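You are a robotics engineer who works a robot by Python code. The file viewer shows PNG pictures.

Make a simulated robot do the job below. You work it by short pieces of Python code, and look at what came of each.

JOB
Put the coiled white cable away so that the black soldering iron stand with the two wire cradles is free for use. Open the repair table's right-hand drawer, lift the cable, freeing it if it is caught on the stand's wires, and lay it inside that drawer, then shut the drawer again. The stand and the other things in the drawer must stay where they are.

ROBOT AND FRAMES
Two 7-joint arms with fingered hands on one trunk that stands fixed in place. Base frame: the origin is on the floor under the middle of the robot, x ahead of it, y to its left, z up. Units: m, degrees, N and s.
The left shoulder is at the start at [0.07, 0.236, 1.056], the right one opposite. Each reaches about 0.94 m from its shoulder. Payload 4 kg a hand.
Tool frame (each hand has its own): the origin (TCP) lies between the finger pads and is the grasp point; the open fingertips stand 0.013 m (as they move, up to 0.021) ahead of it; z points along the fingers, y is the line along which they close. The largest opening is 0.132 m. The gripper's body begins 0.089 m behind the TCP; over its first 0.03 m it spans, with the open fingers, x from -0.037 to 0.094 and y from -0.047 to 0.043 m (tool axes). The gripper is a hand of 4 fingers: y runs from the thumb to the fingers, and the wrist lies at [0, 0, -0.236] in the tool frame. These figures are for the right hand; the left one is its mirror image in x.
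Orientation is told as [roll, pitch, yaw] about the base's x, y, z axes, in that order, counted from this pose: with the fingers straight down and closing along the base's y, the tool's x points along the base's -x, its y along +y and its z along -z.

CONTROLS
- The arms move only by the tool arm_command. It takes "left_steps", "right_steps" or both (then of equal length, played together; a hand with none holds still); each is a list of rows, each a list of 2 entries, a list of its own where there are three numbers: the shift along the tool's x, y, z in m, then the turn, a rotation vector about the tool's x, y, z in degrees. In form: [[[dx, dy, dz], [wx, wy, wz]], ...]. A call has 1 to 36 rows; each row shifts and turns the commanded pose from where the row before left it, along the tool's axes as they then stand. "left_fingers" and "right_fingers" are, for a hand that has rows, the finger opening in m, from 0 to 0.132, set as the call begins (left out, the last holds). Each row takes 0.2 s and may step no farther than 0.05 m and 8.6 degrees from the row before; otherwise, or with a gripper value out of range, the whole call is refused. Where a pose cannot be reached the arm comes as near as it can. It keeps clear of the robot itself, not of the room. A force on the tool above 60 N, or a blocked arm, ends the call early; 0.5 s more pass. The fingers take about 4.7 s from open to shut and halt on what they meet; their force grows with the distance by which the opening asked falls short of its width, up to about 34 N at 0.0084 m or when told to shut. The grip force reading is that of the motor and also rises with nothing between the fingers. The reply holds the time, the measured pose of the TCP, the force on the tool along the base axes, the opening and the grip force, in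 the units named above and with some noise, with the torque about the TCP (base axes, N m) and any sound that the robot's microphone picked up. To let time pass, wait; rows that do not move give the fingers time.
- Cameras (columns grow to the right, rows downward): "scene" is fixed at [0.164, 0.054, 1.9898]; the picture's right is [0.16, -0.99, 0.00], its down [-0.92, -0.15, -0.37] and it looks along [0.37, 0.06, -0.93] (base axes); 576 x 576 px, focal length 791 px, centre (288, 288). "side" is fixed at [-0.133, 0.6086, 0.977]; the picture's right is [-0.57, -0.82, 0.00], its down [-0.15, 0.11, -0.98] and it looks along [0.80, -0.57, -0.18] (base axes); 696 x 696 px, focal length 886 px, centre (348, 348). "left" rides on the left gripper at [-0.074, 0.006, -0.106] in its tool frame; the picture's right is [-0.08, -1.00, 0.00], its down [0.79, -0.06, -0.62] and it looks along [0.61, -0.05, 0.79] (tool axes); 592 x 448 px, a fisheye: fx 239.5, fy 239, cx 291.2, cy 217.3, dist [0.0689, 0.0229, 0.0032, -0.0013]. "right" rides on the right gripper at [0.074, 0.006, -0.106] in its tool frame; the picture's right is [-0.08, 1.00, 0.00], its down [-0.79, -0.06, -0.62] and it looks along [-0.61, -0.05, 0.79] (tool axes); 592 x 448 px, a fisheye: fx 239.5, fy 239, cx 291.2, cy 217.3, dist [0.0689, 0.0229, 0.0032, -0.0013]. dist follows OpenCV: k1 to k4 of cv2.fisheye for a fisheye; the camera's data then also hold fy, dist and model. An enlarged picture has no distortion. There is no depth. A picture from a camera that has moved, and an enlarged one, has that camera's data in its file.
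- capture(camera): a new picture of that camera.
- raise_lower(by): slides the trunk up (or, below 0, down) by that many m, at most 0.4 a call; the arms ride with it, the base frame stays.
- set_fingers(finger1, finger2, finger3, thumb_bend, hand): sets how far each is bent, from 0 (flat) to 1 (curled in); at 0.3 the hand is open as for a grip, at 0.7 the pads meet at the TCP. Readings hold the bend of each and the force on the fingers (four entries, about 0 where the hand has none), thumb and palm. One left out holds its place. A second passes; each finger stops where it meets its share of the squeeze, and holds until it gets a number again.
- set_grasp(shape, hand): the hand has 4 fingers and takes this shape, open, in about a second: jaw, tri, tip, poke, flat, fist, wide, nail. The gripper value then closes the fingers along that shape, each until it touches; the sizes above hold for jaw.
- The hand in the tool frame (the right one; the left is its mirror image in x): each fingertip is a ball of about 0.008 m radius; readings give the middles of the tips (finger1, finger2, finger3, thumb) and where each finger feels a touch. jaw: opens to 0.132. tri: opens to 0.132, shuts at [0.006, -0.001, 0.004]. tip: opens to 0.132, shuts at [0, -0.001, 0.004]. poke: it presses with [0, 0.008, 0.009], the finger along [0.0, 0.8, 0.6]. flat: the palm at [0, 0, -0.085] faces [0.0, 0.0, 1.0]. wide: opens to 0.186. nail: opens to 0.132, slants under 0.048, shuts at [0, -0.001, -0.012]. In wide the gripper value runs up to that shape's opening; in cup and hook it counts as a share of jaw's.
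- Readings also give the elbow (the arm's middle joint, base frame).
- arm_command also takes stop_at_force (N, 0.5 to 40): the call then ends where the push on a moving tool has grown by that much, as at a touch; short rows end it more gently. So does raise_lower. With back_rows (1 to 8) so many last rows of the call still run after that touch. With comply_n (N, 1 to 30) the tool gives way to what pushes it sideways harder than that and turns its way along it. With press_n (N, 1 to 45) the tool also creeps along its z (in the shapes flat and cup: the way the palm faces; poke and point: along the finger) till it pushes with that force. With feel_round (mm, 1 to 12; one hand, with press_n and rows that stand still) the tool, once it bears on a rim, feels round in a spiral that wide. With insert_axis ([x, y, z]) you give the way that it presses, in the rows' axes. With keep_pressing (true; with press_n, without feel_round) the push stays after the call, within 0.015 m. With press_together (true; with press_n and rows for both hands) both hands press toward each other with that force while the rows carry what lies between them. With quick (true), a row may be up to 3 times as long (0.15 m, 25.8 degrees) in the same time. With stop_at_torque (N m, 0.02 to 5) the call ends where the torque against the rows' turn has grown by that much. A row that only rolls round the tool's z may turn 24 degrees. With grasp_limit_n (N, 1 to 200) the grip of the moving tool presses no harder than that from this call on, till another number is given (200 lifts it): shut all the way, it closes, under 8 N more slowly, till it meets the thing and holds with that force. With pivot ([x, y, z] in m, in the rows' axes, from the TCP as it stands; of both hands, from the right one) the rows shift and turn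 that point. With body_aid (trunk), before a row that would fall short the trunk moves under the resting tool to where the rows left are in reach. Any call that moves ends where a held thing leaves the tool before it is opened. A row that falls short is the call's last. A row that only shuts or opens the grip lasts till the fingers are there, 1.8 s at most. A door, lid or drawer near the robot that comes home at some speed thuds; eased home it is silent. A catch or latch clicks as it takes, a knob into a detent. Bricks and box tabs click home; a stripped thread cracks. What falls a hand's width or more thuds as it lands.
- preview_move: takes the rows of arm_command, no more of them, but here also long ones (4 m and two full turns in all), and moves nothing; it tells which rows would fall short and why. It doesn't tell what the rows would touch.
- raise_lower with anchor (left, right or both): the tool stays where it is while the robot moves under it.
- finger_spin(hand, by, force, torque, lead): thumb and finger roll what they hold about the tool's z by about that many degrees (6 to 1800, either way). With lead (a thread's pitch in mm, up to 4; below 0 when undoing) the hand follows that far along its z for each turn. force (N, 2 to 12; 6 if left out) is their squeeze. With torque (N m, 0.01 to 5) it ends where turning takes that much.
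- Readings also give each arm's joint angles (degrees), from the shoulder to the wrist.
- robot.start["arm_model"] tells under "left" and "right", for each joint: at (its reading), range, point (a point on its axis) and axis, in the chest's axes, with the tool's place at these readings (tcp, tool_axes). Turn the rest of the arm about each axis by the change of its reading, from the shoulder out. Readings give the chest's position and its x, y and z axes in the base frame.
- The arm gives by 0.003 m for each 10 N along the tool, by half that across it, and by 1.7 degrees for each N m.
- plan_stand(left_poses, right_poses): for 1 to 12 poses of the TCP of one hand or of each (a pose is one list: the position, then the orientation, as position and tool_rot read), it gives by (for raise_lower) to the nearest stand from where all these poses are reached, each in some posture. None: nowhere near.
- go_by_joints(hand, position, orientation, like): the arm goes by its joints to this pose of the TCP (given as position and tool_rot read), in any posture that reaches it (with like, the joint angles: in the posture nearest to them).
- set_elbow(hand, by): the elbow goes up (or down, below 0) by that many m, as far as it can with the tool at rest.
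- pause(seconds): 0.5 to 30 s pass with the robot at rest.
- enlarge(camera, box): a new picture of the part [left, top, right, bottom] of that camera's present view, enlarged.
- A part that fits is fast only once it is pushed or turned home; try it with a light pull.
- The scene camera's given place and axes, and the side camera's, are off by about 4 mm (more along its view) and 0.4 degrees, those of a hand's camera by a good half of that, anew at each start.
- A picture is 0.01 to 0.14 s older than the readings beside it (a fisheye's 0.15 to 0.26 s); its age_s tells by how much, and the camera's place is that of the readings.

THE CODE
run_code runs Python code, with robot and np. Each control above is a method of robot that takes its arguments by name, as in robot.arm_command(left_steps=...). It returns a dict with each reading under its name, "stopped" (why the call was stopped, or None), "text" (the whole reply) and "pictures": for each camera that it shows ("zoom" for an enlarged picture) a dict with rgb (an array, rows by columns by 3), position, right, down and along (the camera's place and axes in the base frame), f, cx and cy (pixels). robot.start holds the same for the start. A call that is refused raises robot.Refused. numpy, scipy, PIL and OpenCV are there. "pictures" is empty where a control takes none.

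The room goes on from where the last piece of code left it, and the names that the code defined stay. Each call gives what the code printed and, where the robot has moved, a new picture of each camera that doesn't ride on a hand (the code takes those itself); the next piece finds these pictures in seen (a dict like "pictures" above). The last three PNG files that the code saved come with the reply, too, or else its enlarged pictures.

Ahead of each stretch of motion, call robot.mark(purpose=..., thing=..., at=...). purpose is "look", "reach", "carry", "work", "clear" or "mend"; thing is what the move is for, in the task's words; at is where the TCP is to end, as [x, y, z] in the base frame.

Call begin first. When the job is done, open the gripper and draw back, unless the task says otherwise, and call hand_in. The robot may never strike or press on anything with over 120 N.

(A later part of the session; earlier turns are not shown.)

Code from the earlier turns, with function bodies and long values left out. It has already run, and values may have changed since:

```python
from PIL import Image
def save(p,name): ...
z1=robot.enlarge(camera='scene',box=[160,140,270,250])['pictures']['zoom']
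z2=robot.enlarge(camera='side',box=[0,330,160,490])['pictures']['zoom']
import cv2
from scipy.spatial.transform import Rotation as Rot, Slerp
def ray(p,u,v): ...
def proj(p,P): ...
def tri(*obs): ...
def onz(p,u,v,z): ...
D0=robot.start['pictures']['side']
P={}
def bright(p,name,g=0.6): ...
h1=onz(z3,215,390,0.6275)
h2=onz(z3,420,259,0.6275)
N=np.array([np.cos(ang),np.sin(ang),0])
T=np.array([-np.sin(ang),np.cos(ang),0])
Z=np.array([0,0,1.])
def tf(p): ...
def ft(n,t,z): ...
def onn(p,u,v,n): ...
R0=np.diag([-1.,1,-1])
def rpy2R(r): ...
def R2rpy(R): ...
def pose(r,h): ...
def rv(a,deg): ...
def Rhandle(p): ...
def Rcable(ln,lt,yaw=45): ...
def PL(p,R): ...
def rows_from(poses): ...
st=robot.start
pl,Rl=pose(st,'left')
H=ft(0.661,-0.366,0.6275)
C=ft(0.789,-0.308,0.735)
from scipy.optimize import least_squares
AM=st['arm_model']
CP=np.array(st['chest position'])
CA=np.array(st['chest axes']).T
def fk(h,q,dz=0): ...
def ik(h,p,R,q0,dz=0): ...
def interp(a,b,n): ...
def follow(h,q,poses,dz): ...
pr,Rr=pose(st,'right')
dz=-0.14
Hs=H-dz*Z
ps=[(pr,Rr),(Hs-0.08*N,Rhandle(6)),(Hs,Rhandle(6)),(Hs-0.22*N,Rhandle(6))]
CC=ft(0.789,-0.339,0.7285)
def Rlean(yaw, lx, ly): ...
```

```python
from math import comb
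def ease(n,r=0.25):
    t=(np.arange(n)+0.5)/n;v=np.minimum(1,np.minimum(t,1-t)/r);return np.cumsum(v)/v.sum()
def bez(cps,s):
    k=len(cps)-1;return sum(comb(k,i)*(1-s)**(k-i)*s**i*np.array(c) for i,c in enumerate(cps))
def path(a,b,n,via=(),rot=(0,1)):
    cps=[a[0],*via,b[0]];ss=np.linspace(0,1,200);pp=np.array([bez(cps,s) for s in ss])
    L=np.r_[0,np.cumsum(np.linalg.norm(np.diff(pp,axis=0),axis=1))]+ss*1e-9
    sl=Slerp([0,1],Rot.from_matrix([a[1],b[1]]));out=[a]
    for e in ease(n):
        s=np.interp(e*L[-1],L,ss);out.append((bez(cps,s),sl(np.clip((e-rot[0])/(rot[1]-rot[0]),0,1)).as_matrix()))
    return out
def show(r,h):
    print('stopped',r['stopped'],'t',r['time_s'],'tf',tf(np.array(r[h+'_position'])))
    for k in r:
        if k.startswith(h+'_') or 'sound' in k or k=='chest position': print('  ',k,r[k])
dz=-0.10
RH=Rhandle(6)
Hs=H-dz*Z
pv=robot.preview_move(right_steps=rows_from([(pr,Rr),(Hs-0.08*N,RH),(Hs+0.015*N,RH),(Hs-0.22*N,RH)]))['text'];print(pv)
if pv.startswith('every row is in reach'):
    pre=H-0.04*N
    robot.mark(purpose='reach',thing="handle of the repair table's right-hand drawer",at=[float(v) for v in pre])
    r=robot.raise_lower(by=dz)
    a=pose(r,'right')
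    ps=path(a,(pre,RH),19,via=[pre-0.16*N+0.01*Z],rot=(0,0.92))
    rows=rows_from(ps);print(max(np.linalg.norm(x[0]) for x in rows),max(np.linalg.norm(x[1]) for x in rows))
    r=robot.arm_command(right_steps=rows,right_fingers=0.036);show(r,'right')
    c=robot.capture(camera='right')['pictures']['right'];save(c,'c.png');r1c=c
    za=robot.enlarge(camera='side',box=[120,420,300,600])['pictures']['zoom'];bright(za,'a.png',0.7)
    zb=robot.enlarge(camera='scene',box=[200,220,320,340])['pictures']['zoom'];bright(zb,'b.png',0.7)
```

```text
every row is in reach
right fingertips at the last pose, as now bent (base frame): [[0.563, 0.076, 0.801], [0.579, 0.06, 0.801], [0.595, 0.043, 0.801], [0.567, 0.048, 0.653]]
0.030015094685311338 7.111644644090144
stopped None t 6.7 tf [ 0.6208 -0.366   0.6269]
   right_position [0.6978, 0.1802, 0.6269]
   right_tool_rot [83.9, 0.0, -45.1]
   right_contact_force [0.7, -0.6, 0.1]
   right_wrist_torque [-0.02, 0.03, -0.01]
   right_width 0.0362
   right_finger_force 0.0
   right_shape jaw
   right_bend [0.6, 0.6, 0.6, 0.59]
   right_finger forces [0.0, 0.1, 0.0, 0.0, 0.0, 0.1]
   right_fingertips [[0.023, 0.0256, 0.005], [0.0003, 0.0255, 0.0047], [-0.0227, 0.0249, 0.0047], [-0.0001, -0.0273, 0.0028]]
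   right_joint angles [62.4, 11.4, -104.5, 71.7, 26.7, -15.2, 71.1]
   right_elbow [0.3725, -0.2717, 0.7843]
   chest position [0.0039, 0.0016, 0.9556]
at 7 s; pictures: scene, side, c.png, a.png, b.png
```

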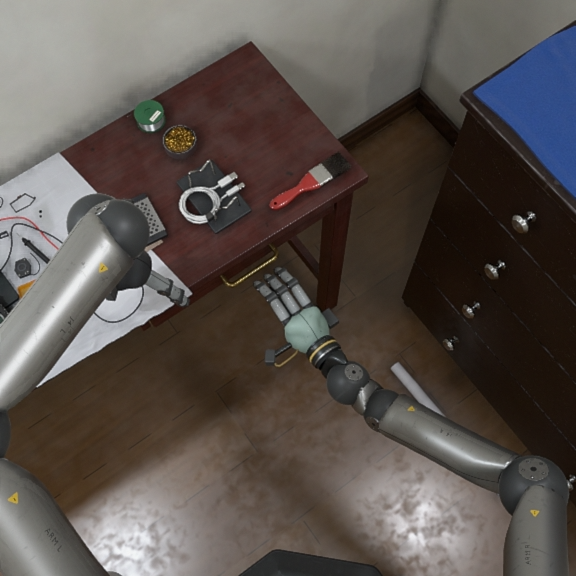

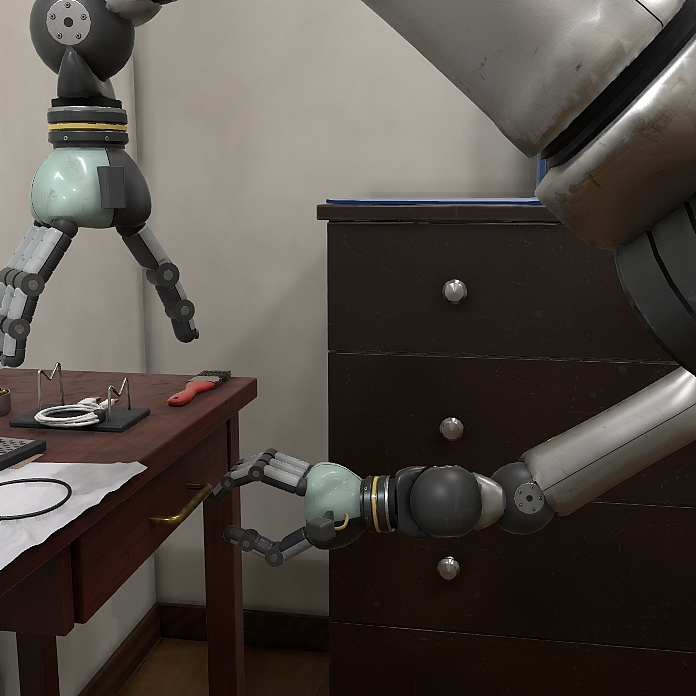

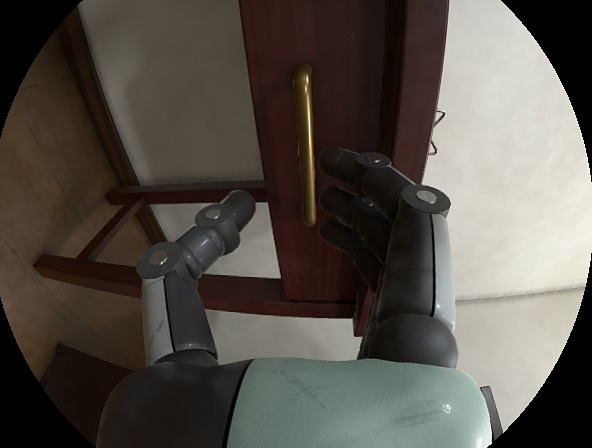

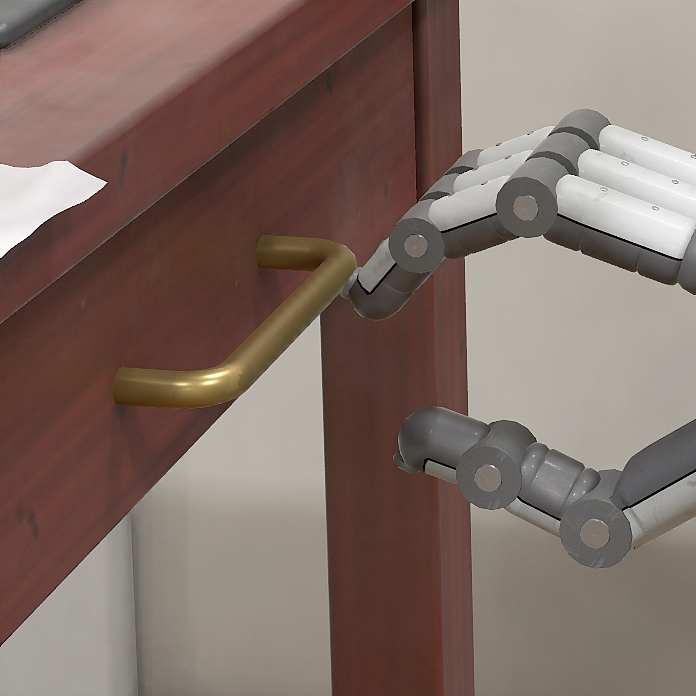

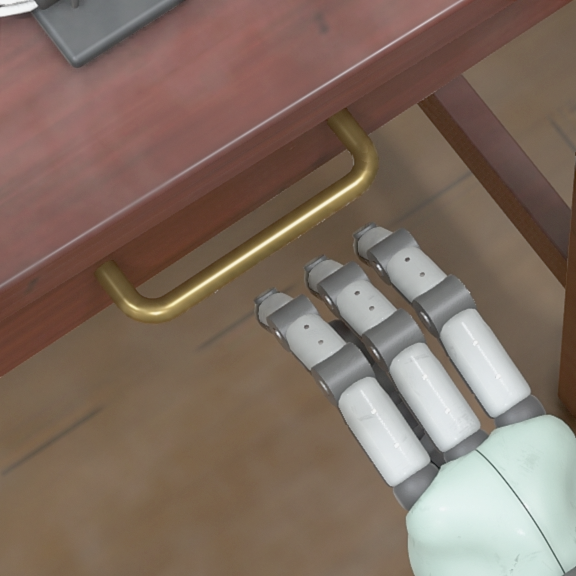

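```python
p,R=pose(r,'right');tips=[p+R@np.array(x) for x in r['right_fingertips']]
for x in tips: print(tf(x),proj(za,x),proj(zb,x),proj(r1c,x))
q,e=tri((za,378,292),(zb,274,312));print(tf(q),e,tf(q-tips[0]))
for k in ('hL','hR','hLroot','hRroot'): print(k,proj(r1c,P[k]))
zc=robot.enlarge(camera='right',box=[210,50,400,240])['pictures']['zoom']
im=(255*(zc['rgb']/255.)**0.6).astype(np.uint8).copy()
for x in [P[k] for k in ('hL','hR','hLroot','hRroot')]+[H,h1,h2]+tips:
    cv2.circle(im,tuple(int(round(v)) for v in proj(zc,x)),2,(0,255,0),-1)
Image.fromarray(im).resize((im.shape[1]*2,im.shape[0]*2)).save('c.png')
for uv in [(416,245),(526,208)]:
    o,d=ray(za,*uv);s=((p+R[:,0]*0.032-o)@R[:,0])/(d@R[:,0]);print('joint',R.T@(o+s*d-p))
za1,zb1,zc1,tips1=za,zb,zc,tips
```

```text
[ 0.6286 -0.343   0.6518] [381.1064 275.4108] [259.3199 317.1525] [339.5775 157.6716]
[ 0.6282 -0.3657  0.6518] [407.398  248.6857] [308.7352 285.6356] [338.1168 195.4669]
[ 0.6281 -0.3887  0.6512] [432.0695 224.5034] [358.1094 253.9691] [335.5528 226.981 ]
[ 0.6207 -0.3661  0.5995] [437.6793 424.3145] [324.2016 350.1883] [243.7578 203.8934]
[ 0.631  -0.3502  0.6439] [0.0011, 0.0011] [ 0.0024 -0.0072 -0.0079]
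hL [293.5632  90.4475]
hR [303.9072 225.0513]
hLroot [297.6595  78.9943]
hRroot [305.0868 208.9475]
joint [ 0.032   0.0368 -0.0095]
joint [ 0.032   0.0458 -0.042 ]
at 7 s; pictures: c.png
```

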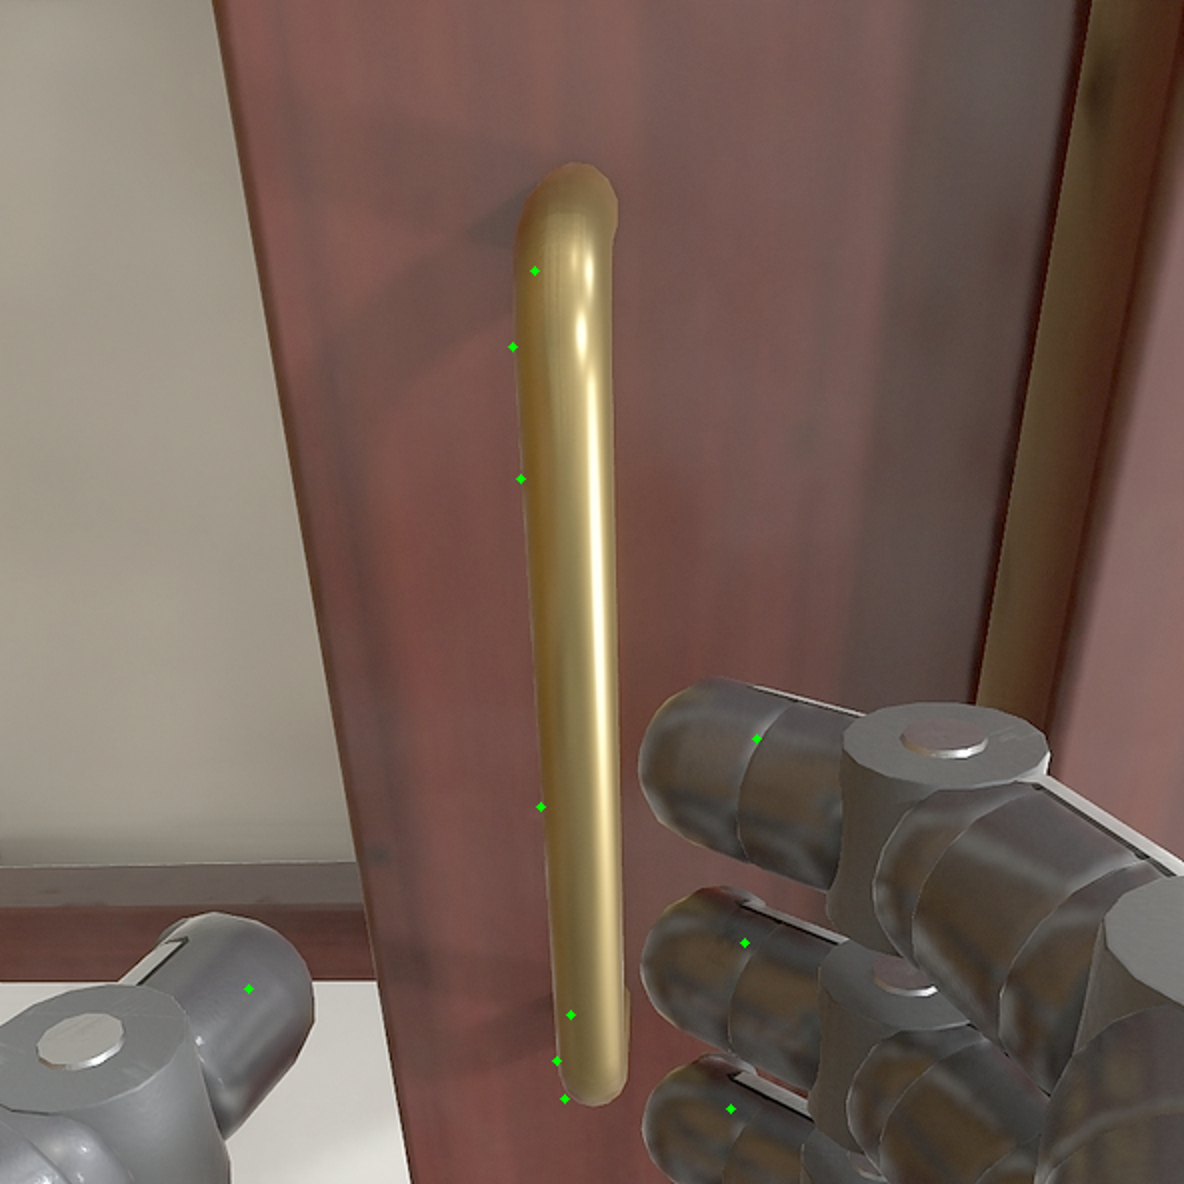

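```python
OFF=ft(-0.002,0.006,0.0065)
HG=ft(0.661,-0.360,0.634)
robot.mark(purpose='reach',thing="handle of the repair table's right-hand drawer",at=[float(v) for v in HG])
a=pose(r,'right')
r=robot.arm_command(right_steps=rows_from(path(a,(HG,RH),8,via=[HG-0.02*N])),stop_at_force=5);show(r,'right')
ZR=[[0,0,0],[0,0,0]]
if not r['stopped']:
    r=robot.arm_command(right_steps=[ZR],right_fingers=0.0,grasp_limit_n=22);print(r['text'])
c=robot.capture(camera='right')['pictures']['right'];bright(c,'c.png',0.7)
za=robot.enlarge(camera='side',box=[120,420,300,600])['pictures']['zoom'];bright(za,'a.png',0.7)
```

```text
stopped None t 9.0 tf [ 0.6608 -0.3611  0.6348]
   right_position [0.7226, 0.2119, 0.6348]
   right_tool_rot [83.9, 0.0, -45.1]
   right_contact_force [0.1, 1.2, -0.7]
   right_wrist_torque [0.05, -0.01, -0.02]
   right_width 0.0362
   right_finger_force 0.1
   right_shape jaw
   right_bend [0.6, 0.6, 0.6, 0.59]
   right_finger forces [0.1, 0.0, 0.1, 0.0, 0.0, 0.0]
   right_fingertips [[0.023, 0.0256, 0.005], [0.0003, 0.0255, 0.0047], [-0.0227, 0.0249, 0.0047], [-0.0001, -0.0273, 0.0028]]
   right_joint angles [62.5, 5.0, -101.8, 62.5, 23.3, -12.7, 72.8]
   right_elbow [0.3749, -0.2361, 0.7894]
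   chest position [0.004, 0.0017, 0.9556]
time_s: 11.3
left_position: [0.5647, 0.3652, 0.8568]
left_tool_rot: [-0.1, 0.2, 0.1]
left_contact_force: [0.7, 0.8, -0.2]
left_mean force: [-0.01, -0.13, 0.23]
left_wrist_torque: [-0.02, -0.01, 0.02]
left_width: 0.1318
left_finger_force: 0.0
left_shape: jaw
left_bend: [0.3, 0.3, 0.3, 0.3]
left_finger forces: [0.0, 0.0, 0.1, 0.1, 0.0, 0.1]
left_fingertips: [[-0.024, 0.0743, 0.0049], [0.0002, 0.0743, 0.0051], [0.0228, 0.0736, 0.005], [-0.0003, -0.0757, 0.004]]
left_joint angles: [-35.6, 146.4, 32.9, 85.3, -74.7, 44.0, -144.8]
left_elbow: [0.2654, 0.4144, 1.1834]
right_position: [0.7231, 0.2129, 0.6325]
right_tool_rot: [83.7, 0.0, -45.1]
right_contact_force: [2.5, 2.3, -0.5]
right_mean force: [0.37, 0.35, 0.3]
right_wrist_torque: [0.03, -0.01, 0.0]
right_width: 0.0047
right_finger_force: 22.0
right_shape: jaw
right_bend: [0.74, 0.71, 0.74, 0.71]
right_finger forces: [1.0, 0.1, 1.4, 0.0, 0.0, 0.0]
right_fingertips: [[0.0232, 0.001, 0.0011], [-0.0004, 0.0066, 0.0034], [-0.0229, 0.0009, 0.0015], [0.0002, -0.0036, -0.0008]]
right_touch: [[0.0224, 0.0041, -0.0091], -, [-0.0233, 0.0037, -0.0087], -]
right_joint angles: [62.4, 4.8, -101.9, 62.2, 23.2, -12.6, 72.8]
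right_elbow: [0.3768, -0.2354, 0.7877]
right joints allow a turn about the tool's z of: [160.0, -280.0]
trunk travel left (down, up): [-0.435, 0.505]
chest position: [0.0043, 0.0018, 0.9551]
chest axes: [[1.0, 0.0001, -0.0047], [-0.0002, 1.0, -0.0017], [0.0047, 0.0017, 1.0]]
at 11 s; pictures: scene, side, c.png, a.png
```

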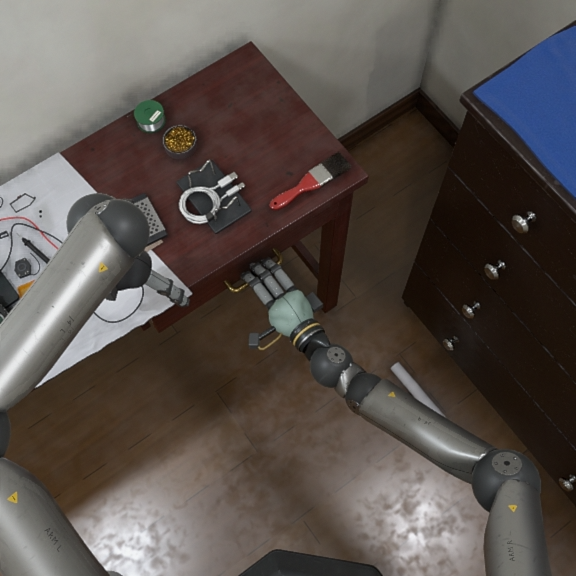

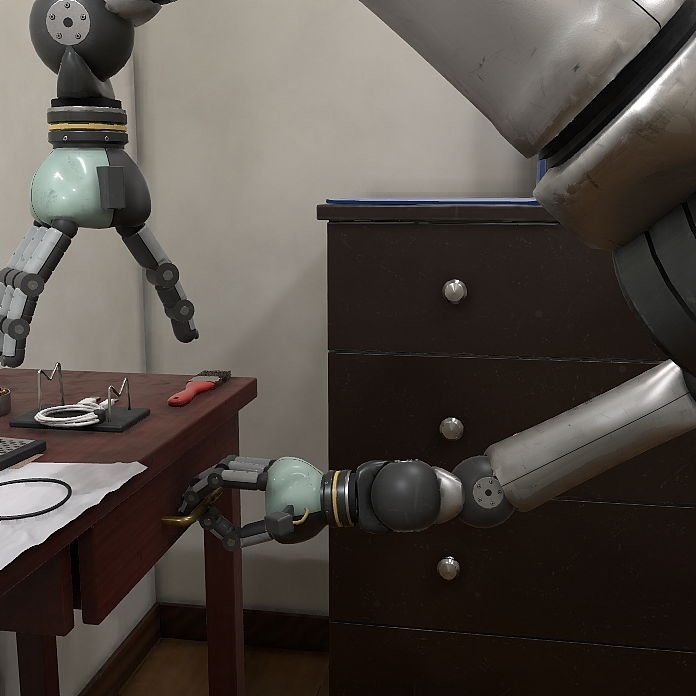

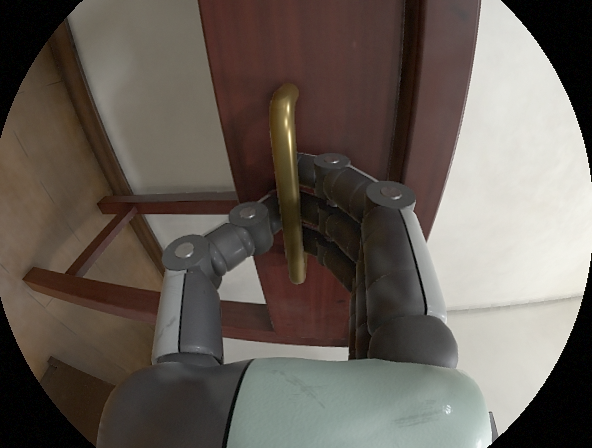

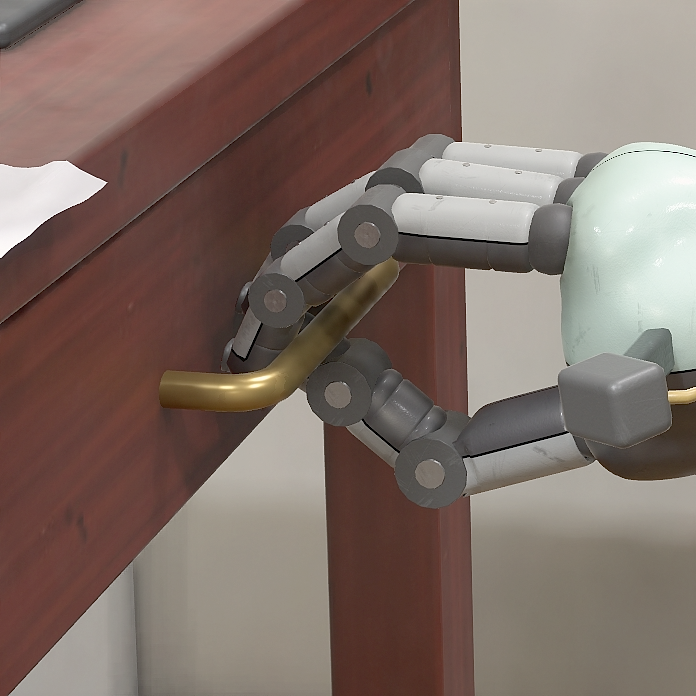

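```python
ND=np.array([np.cos(np.radians(44.6)),np.sin(np.radians(44.6)),0])
a=pose(r,'right');HG_meas=a
tgt=a[0]-0.13*ND
robot.mark(purpose='work',thing="repair table's right-hand drawer",at=[float(v) for v in tgt])
r=robot.arm_command(right_steps=rows_from(path(a,(tgt,a[1]),14)),comply_n=6);show(r,'right')
print([l for l in r['text'].split('\n') if not l.startswith(('left','right'))])
zb=robot.enlarge(camera='scene',box=[150,190,370,410])['pictures']['zoom'];bright(zb,'b.png',0.7)
```

```text
stopped None t 14.7 tf [ 0.5326 -0.3602  0.6329]
   right_position [0.6313, 0.1219, 0.6329]
   right_tool_rot [84.0, -0.1, -45.2]
   right_contact_force [2.2, 1.8, 0.5]
   right_wrist_torque [0.03, -0.07, -0.02]
   right_width 0.0001
   right_finger_force 21.2
   right_shape jaw
   right_bend [0.74, 0.7, 0.74, 0.73]
   right_finger forces [2.9, 0.0, 2.8, 0.1, 0.0, 0.0]
   right_fingertips [[0.0239, -0.0006, 0.0017], [0.0001, 0.007, 0.005], [-0.0229, -0.0004, 0.002], [0.0004, -0.0041, 0.0013]]
   right_touch [[0.0234, 0.004, -0.0085], None, [-0.0235, 0.0037, -0.0078], None]
   right_joint angles [59.5, 24.8, -104.6, 92.6, 31.7, -19.9, 61.3]
   right_elbow [0.3455, -0.3541, 0.7818]
   chest position [0.004, 0.0013, 0.9553]
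['time_s: 14.7', 'trunk travel left (down, up): [-0.435, 0.505]', 'chest position: [0.004, 0.0013, 0.9553]', 'chest axes: [[1.0, 0.0, -0.0044], [0.0, 1.0, -0.0011], [0.0044, 0.0011, 1.0]]']
at 15 s; pictures: scene, side, b.png
```

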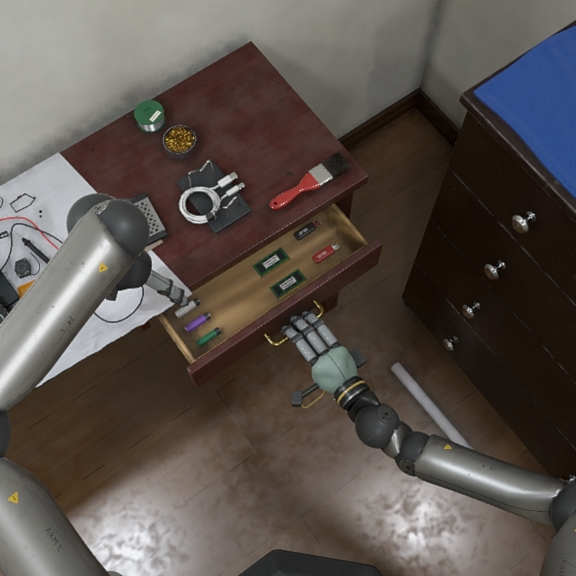

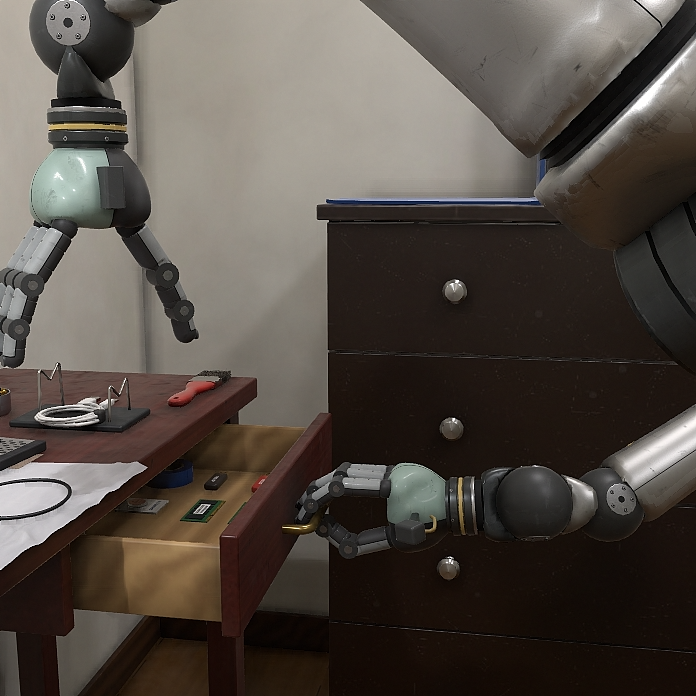

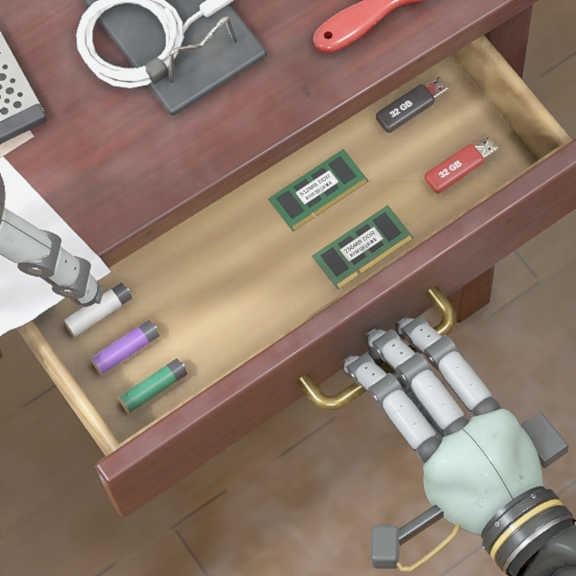

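```python
zd=zb;rR=r
za=robot.enlarge(camera='side',box=[100,410,300,610])['pictures']['zoom'];bright(za,'a.png',0.6)
zf=0.600
for nm,uv in dict(ram1_a=(268,198),ram1_b=(293,231),ram1_c=(344,149),ram2_a=(312,255),ram2_b=(338,289),bat1=(128,291),bat2=(155,329),bat3=(184,367),bat3l=(122,404),usb=(384,122)).items():
    print(nm,tf(onz(zd,*uv,zf)+OFF))
for nm,uv in dict(front_in_L=(97,462),front_in_R=(570,143),front_out_L=(107,477)).items():
    print(nm,tf(onz(zd,*uv,0.67)+OFF))
print(tf(tri((seen['scene'],299,235),(seen['side'],211,487))[0]),tf(tri((seen['scene'],187,367),(seen['side'],220,536))[0]))
```

```text
ram1_a [ 0.6815 -0.3689  0.6065]
ram1_b [ 0.6495 -0.3687  0.6065]
ram1_c [ 0.6811 -0.4369  0.6065]
ram2_a [ 0.6261 -0.369   0.6065]
ram2_b [ 0.5937 -0.369   0.6065]
bat1 [ 0.6805 -0.2458  0.6065]
bat2 [ 0.645  -0.2454  0.6065]
bat3 [ 0.6092 -0.2462  0.6065]
bat3l [ 0.6119 -0.1956  0.6065]
usb [ 0.6817 -0.4738  0.6065]
front_in_L [ 0.5649 -0.1539  0.6765]
front_in_R [ 0.5656 -0.5499  0.6765]
front_out_L [ 0.5524 -0.1537  0.6765]
[ 0.6842 -0.4843  0.6034] [ 0.5645 -0.1583  0.6807]
at 15 s; pictures: a.png
```

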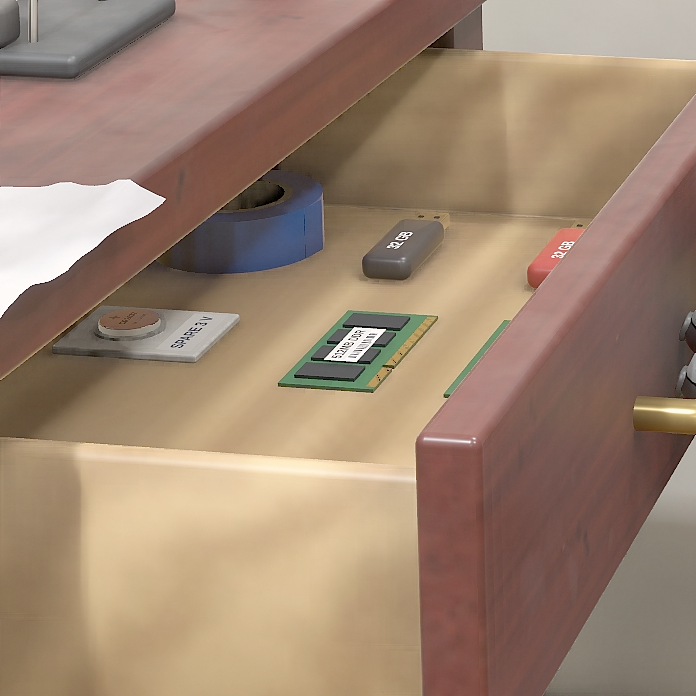

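```python
a=pose(r,'right');tgt=a[0]-0.07*ND
robot.mark(purpose='work',thing="repair table's right-hand drawer",at=[float(v) for v in tgt])
r=robot.arm_command(right_steps=rows_from(path(a,(tgt,a[1]),10)),comply_n=6,stop_at_force=6);show(r,'right')
print([l for l in r['text'].split('\n') if not l.startswith(('left','right'))])
zd=robot.enlarge(camera='scene',box=[150,200,390,440])['pictures']['zoom'];bright(zd,'b.png',0.7)
CCt=CC+OFF
for yaw,lx,ly in [(45,8,8),(45,10,8),(45,12,6),(55,12,4),(55,12,6),(60,14,2),(60,12,5),(60,15,0),(65,13,0),(65,15,0)]:
    R=Rlean(yaw,lx,ly);u=rpy2R([0,0,yaw])[:,1];g=CCt+0.0315*u+0.005*Z
    for q0 in ([110,10,-100,40,0,60,0],[120,0,-140,40,-30,50,0]):
        q,e,er=ik('left',g,R,np.array(q0,float),dz);print(yaw,lx,ly,q.round(0),round(e,4),round(er,1),fk('left',q,dz)[2][3])
```

```text
stopped None t 18.2 tf [ 0.4612 -0.3607  0.6319]
   right_position [0.5812, 0.0711, 0.6319]
   right_tool_rot [84.0, 0.0, -45.2]
   right_contact_force [3.3, 2.3, -0.1]
   right_wrist_torque [0.08, -0.04, -0.02]
   right_width 0.0001
   right_finger_force 21.8
   right_shape jaw
   right_bend [0.74, 0.7, 0.74, 0.73]
   right_finger forces [3.0, 0.0, 2.9, 0.2, 0.1, 0.1]
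   right_fingertips [[0.0239, -0.0006, 0.0017], [0.0001, 0.007, 0.005], [-0.0229, -0.0004, 0.002], [0.0004, -0.0041, 0.0013]]
   right_touch [[0.0226, 0.0029, -0.0091], None, [-0.023, 0.0042, -0.0086], None]
   right_joint angles [56.8, 34.4, -106.4, 104.7, 36.3, -19.9, 54.6]
   right_elbow [0.3178, -0.4053, 0.7852]
   chest position [0.0034, 0.001, 0.9562]
['time_s: 18.2', 'trunk travel left (down, up): [-0.435, 0.505]', 'chest position: [0.0034, 0.001, 0.9562]', 'chest axes: [[1.0, 0.0, -0.0042], [0.0, 1.0, -0.0008], [0.0042, 0.0008, 1.0]]']
45 8 8 [ 107.   13. -146.   32.  -59.   49. -106.] 0.0 0.0 [0.4035 0.2987 1.0339]
45 8 8 [ 107.   13. -146.   32.  -59.   49. -106.] 0.0 0.0 [0.4035 0.2987 1.0339]
45 10 8 [ 111.   17. -146.   40.  -53.   46. -101.] 0.0 0.0 [0.3944 0.3193 1.051 ]
45 10 8 [ 111.   17. -146.   40.  -53.   46. -101.] 0.0 0.0 [0.3944 0.3193 1.051 ]
45 12 6 [ 111.   18. -146.   40.  -51.   48. -100.] 0.0 0.0 [0.3928 0.3263 1.0499]
45 12 6 [ 111.   18. -146.   40.  -51.   48. -100.] 0.0 0.0 [0.3928 0.3263 1.0499]
55 12 4 [ 111.   18. -146.   41.  -52.   47.  -89.] 0.0 0.0 [0.3925 0.3243 1.0529]
55 12 4 [ 111.   18. -146.   41.  -52.   47.  -89.] 0.0 0.0 [0.3925 0.3243 1.0529]
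55 12 6 [ 113.   18. -146.   45.  -51.   44.  -88.] 0.0 0.0 [0.3884 0.3292 1.0615]
55 12 6 [ 113.   18. -146.   45.  -51.   44.  -88.] 0.0 0.0 [0.3884 0.3292 1.0615]
60 14 2 [ 113.   20. -146.   46.  -48.   46.  -81.] 0.0 0.0 [0.3856 0.3379 1.0619]
60 14 2 [ 113.   20. -146.   46.  -48.   46.  -81.] 0.0 0.0 [0.3856 0.3379 1.0619]
60 12 5 [ 113.   18. -146.   45.  -51.   44.  -82.] 0.0 0.0 [0.3889 0.3269 1.062 ]
60 12 5 [ 113.   18. -146.   45.  -51.   44.  -82.] 0.0 0.0 [0.3889 0.3269 1.062 ]
60 15 0 [ 113.   21. -146.   45.  -47.   48.  -80.] 0.0 0.0 [0.3848 0.3426 1.0598]
60 15 0 [ 113.   21. -146.   45.  -47.   48.  -80.] 0.0 0.0 [0.3848 0.3426 1.0598]
65 13 0 [ 112.   18. -146.   42.  -50.   48.  -78.] 0.0 0.0 [0.3902 0.3294 1.0558]
65 13 0 [ 112.   18. -146.   42.  -50.   48.  -78.] 0.0 0.0 [0.3902 0.3294 1.0558]
65 15 0 [ 114.   21. -146.   48.  -46.   45.  -74.] 0.0 0.0 [0.3819 0.3447 1.066 ]
65 15 0 [ 114.   21. -146.   48.  -46.   45.  -74.] 0.0 0.0 [0.3819 0.3447 1.066 ]
at 18 s; pictures: scene, side, b.png
```

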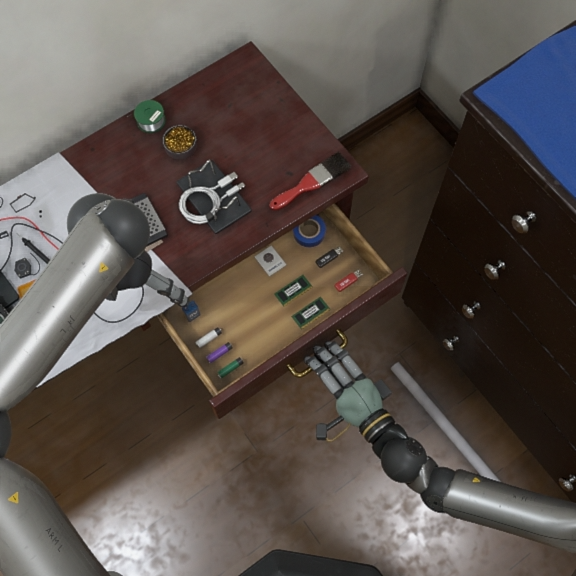

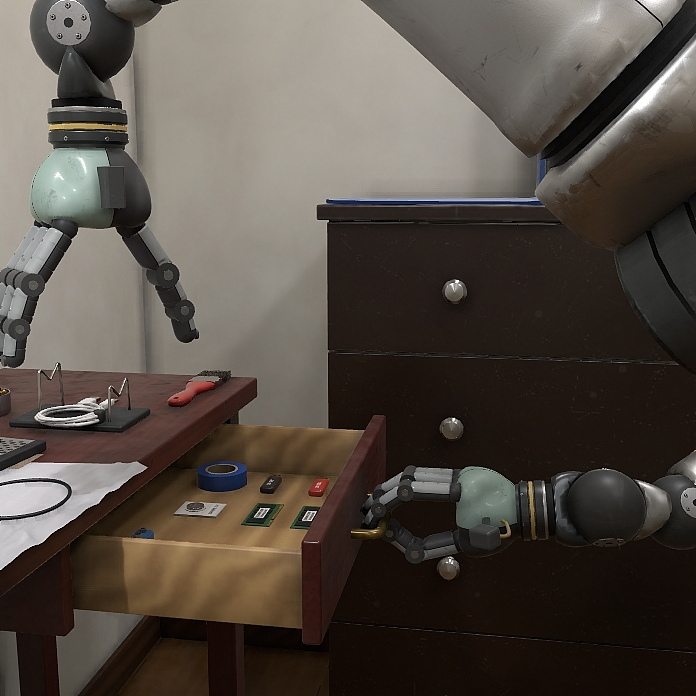

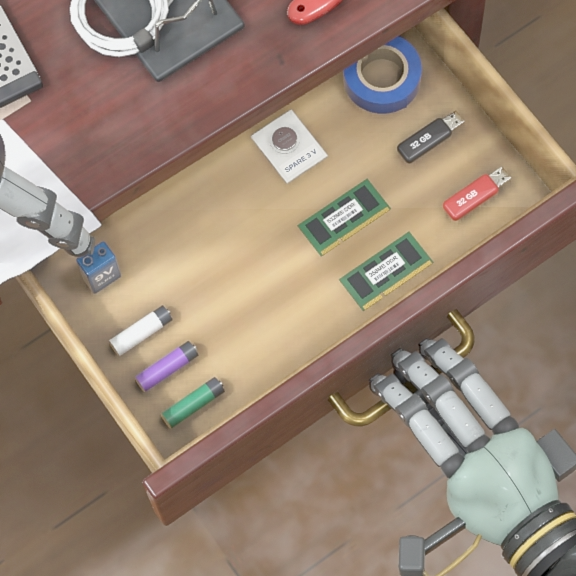

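```python
rR=r;zd_open=zd
print('box',tf(tri((z1,26,469),(z2,157,478))[0]),tf(tri((z1,38,497),(z2,198,483))[0]))
GY,GX,GLY=50,10,7
RG=Rlean(GY,GX,GLY);u=rpy2R([0,0,GY])[:,1];G=CCt+0.0315*u-0.005*RG[:,2]
preG=G-0.12*RG[:,2]
RP=rv(Z,85)@RG;PP=ft(0.575,-0.307,0.62)
def ik3(h,p,R,q0,j3,dz):
    lo,hi=np.array(AM[h]['range']).T
    def f(q):
        a,b,_=fk(h,q,dz);return np.r_[(a-p)*100,Rot.from_matrix(R.T@b).as_rotvec()*30,(q[2]-j3)*0.01]
    s=least_squares(f,np.clip(q0,lo+.6,hi-.6),bounds=(lo+.5,hi-.5),max_nfev=80);return s.x,np.linalg.norm(s.fun[:6])
for j3 in (-130,-110,-90,-70):
    for nm,(p_,R_) in dict(pre=(preG,RG),g=(G,RG),pl=(PP,RP)).items():
        q,e=ik3('left',p_,R_,np.array([105,20,j3,50,-20,55,-60.]),j3,dz);print(j3,nm,q.round(0),round(e,3),fk('left',q,dz)[2][3])
qL=np.array(r['left_joint angles']);qpre,_=ik3('left',preG,RG,np.array([105,20,-110,50,-20,55,-60.]),-110,dz)
for s in np.linspace(0,1,7): print(fk('left',qL+(qpre-qL)*s,dz)[0])
print(robot.preview_move(left_steps=rows_from([pose(r,'left'),(preG,RG),(G,RG)]))['text'])
print(robot.plan_stand(left_poses=[PL(preG,RG),PL(G,RG),PL(PP,RP)])['text'])
c=robot.capture(camera='left')['pictures']['left'];save(c,'c.png')
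```

```text
box [ 0.7869 -0.2614  0.7239] [ 0.7756 -0.2591  0.724 ]
-130 pre [ 116.   12. -144.   27.  -78.   52. -116.] 0.025 [0.3885 0.2909 1.0854]
-130 g [ 103.   12. -134.   21.  -72.   42. -115.] 0.008 [0.4094 0.2889 1.0125]
-130 pl [ 107.   12. -130.   75.  -69.   18.   14.] 0.0 [0.4041 0.2875 1.0393]
-110 pre [ 116.   12. -143.   27.  -78.   52. -117.] 0.062 [0.3887 0.2911 1.085 ]
-110 g [ 103.   13. -133.   21.  -72.   41. -116.] 0.049 [0.4094 0.2891 1.0123]
-110 pl [  97.   17. -110.   70.  -83.    4.    6.] 0.0 [0.4084 0.3103 0.9894]
-90 pre [ 116.   12. -142.   27.  -79.   51. -117.] 0.1 [0.3888 0.2914 1.0846]
-90 g [ 103.   13. -132.   21.  -73.   40. -116.] 0.093 [0.4094 0.2894 1.0121]
-90 pl [  97.   17. -110.   70.  -83.    4.    6.] 0.006 [0.4084 0.3104 0.9894]
-70 pre [ 116.   12. -142.   26.  -79.   50. -118.] 0.141 [0.3889 0.2916 1.0842]
-70 g [ 103.   13. -131.   21.  -73.   39. -117.] 0.139 [0.4094 0.2897 1.0119]
-70 pl [  97.   17. -110.   70.  -83.    4.    6.] 0.013 [0.4084 0.3105 0.9894]
[0.5603 0.3642 0.8601]
[0.472  0.6044 0.8754]
[0.3954 0.6652 0.7293]
[0.4321 0.5609 0.5801]
[0.525 0.416 0.54 ]
[0.6344 0.3444 0.6189]
[0.7412 0.3437 0.857 ]
left hand would fall short: row 1, 2 (row 1: joint 2, 5 at its end (1 is at the shoulder); short by 0.111 m and 31.0 degrees; another posture of the arm reaches the last pose; with body_aid the robot looks for a place from which the rows are in reach)
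left fingertips at the last pose, as now bent (base frame): [[0.727, 0.406, 0.726], [0.712, 0.388, 0.723], [0.697, 0.371, 0.72], [0.823, 0.291, 0.75]]
by: 0.0
at 18 s; pictures: scene, side, c.png
```

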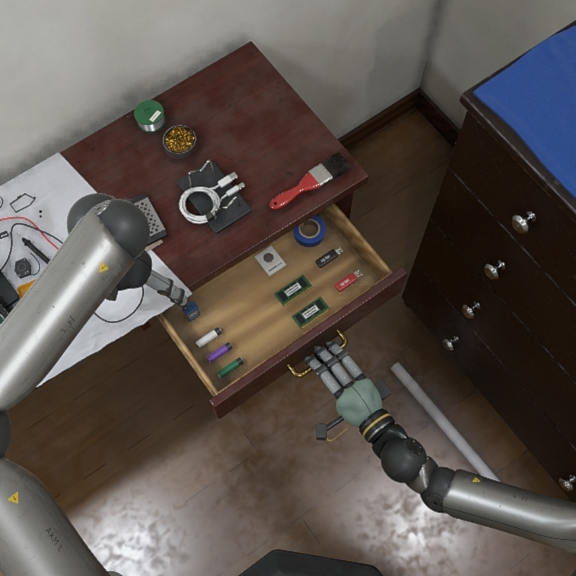

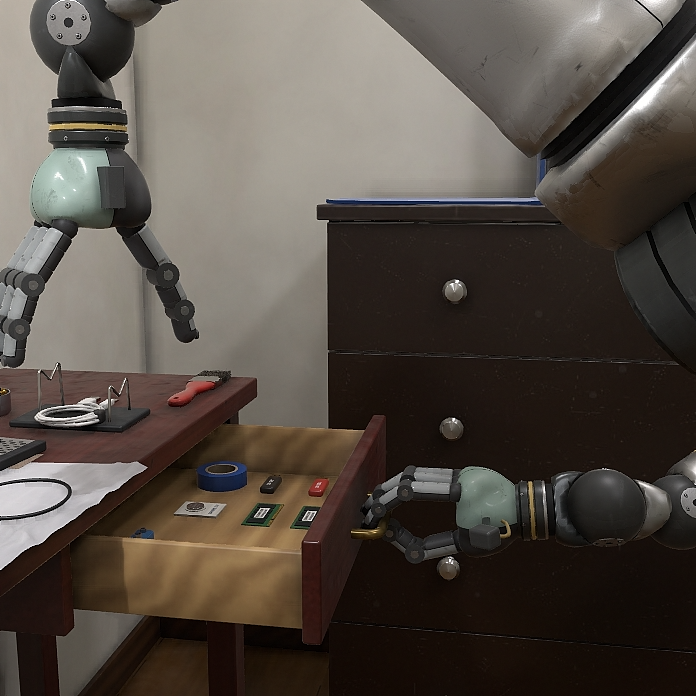

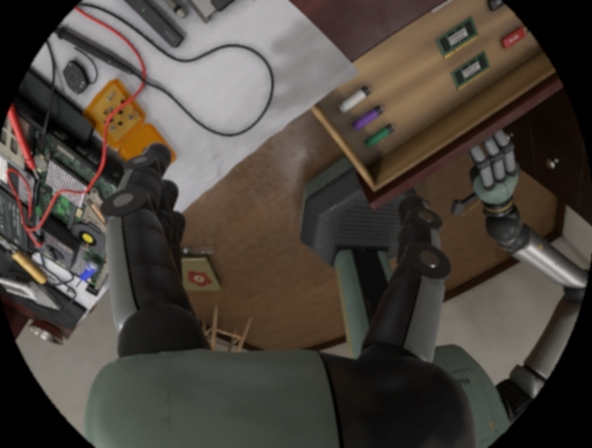

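```python
GY,GX,GLY=55,12,6
RG=Rlean(GY,GX,GLY);u=rpy2R([0,0,GY])[:,1];G=CCt+0.0315*u-0.005*RG[:,2]
preG=G-0.125*RG[:,2]
qpre,e=ik3('left',preG,RG,np.array([115,18,-140,45,-60,45,-100.]),-140,dz);print(qpre,e,preG)
robot.mark(purpose='reach',thing='coiled white cable',at=[float(v) for v in preG])
try:
    r=robot.go_by_joints(hand='left',position=[float(v) for v in preG],orientation=[float(v) for v in R2rpy(RG)],like=[float(v) for v in qpre])
    print(r['text'])
    c=robot.capture(camera='left')['pictures']['left'];save(c,'c.png')
except robot.Refused as ex: print('refused',ex)
```

```text
[ 121.1632   17.8061 -140.       39.5382  -72.7158   46.4939 -104.0873] 2.4861827978628565e-11 [0.7364 0.3437 0.8615]
time_s: 26.0
left_position: [0.7357, 0.3428, 0.8622]
left_tool_rot: [-12.2, -6.0, 55.0]
left_contact_force: [0.0, -0.3, 0.3]
left_wrist_torque: [0.01, -0.01, 0.0]
left_width: 0.1319
left_finger_force: 0.1
left_shape: jaw
left_bend: [0.3, 0.3, 0.3, 0.3]
left_finger forces: [0.0, 0.0, 0.0, 0.1, 0.0, 0.0]
left_fingertips: [[-0.024, 0.0743, 0.0049], [0.0002, 0.0743, 0.0051], [0.0228, 0.0736, 0.005], [-0.0003, -0.0757, 0.004]]
left_joint angles: [122.7, 19.7, -137.9, 43.0, -73.0, 43.9, -103.1]
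left_elbow: [0.3619, 0.3337, 1.1171]
right_position: [0.5808, 0.0708, 0.632]
right_tool_rot: [84.0, -0.1, -45.1]
right_contact_force: [2.2, -0.6, 0.7]
right_wrist_torque: [0.06, -0.09, -0.03]
right_width: 0.0001
right_finger_force: 22.1
right_shape: jaw
right_bend: [0.74, 0.7, 0.74, 0.73]
right_finger forces: [2.9, 0.0, 2.9, 0.1, 0.0, 0.0]
right_fingertips: [[0.0239, -0.0006, 0.0017], [0.0001, 0.007, 0.005], [-0.0229, -0.0004, 0.002], [0.0004, -0.0041, 0.0013]]
right_touch: [[0.0235, 0.0036, -0.0089], -, [-0.0226, 0.0037, -0.0084], -]
right_joint angles: [56.8, 34.4, -106.5, 104.8, 36.4, -19.9, 54.5]
right_elbow: [0.3178, -0.4053, 0.7852]
trunk travel left (down, up): [-0.435, 0.505]
chest position: [0.0037, 0.0007, 0.9564]
chest axes: [[1.0, 0.0, -0.0046], [0.0, 1.0, -0.0004], [0.0046, 0.0004, 1.0]]
at 26 s; pictures: scene, side, c.png
```

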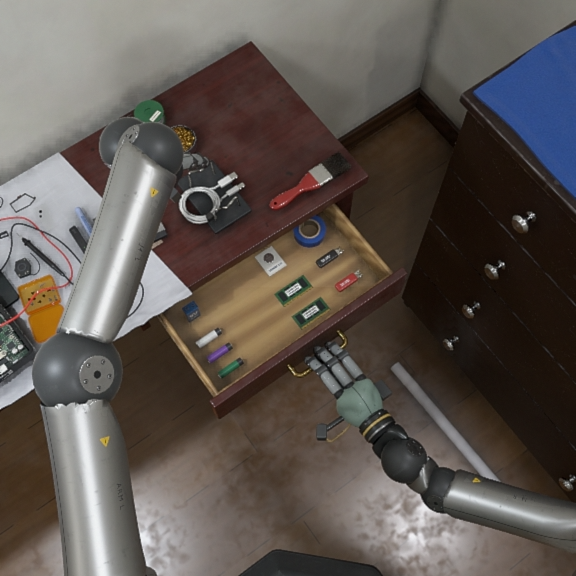

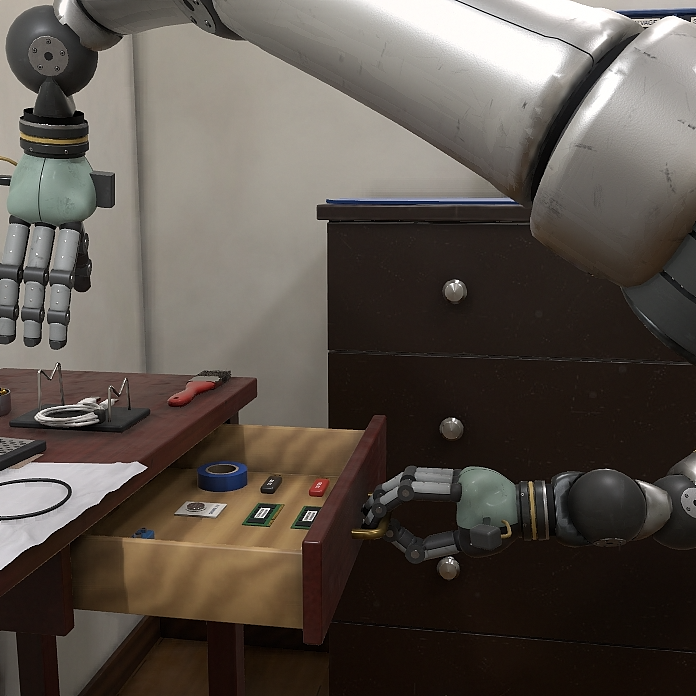

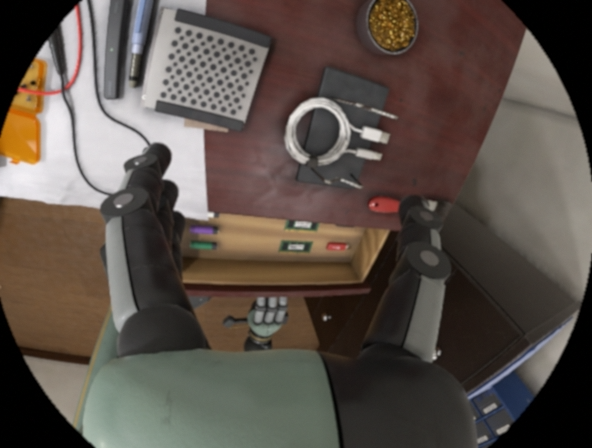

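```python
def overlay(p,pts,name,g=0.75,sc=2):
    im=(255*(p['rgb']/255.)**g).astype(np.uint8)
    im=cv2.resize(im,None,fx=sc,fy=sc,interpolation=cv2.INTER_CUBIC)
    for x in pts: cv2.circle(im,tuple(int(round(v*sc)) for v in proj(p,x)),2,(0,255,0),-1)
    Image.fromarray(im).save(name)
def ring(c,rad,n=24): return [c+rad*(np.cos(a)*N+np.sin(a)*T) for a in np.linspace(0,2*np.pi,n,endpoint=False)]
def tipsW(r,h):
    p,R=pose(r,h);return [p+R@np.array(x) for x in r[h+'_fingertips']]
zc=robot.enlarge(camera='left',box=[230,50,410,210])['pictures']['zoom']
SK=['tallL_top','tallR_top','shortL_top','shortR_top','shortL_foot','shortR_foot','tallR_foot','base_nearL','base_nearR','base_farL','plug1tip','plug2tip']
overlay(zc,[P[k]+OFF for k in SK]+ring(CCt,0.0315),'c.png')
za=robot.enlarge(camera='side',box=[0,270,180,450])['pictures']['zoom']
overlay(za,[x-OFF for x in tipsW(r,'left')]+ring(CC,0.0315),'a.png',sc=1)
zc2=zc
```

```text
at 26 s; pictures: c.png, a.png
```

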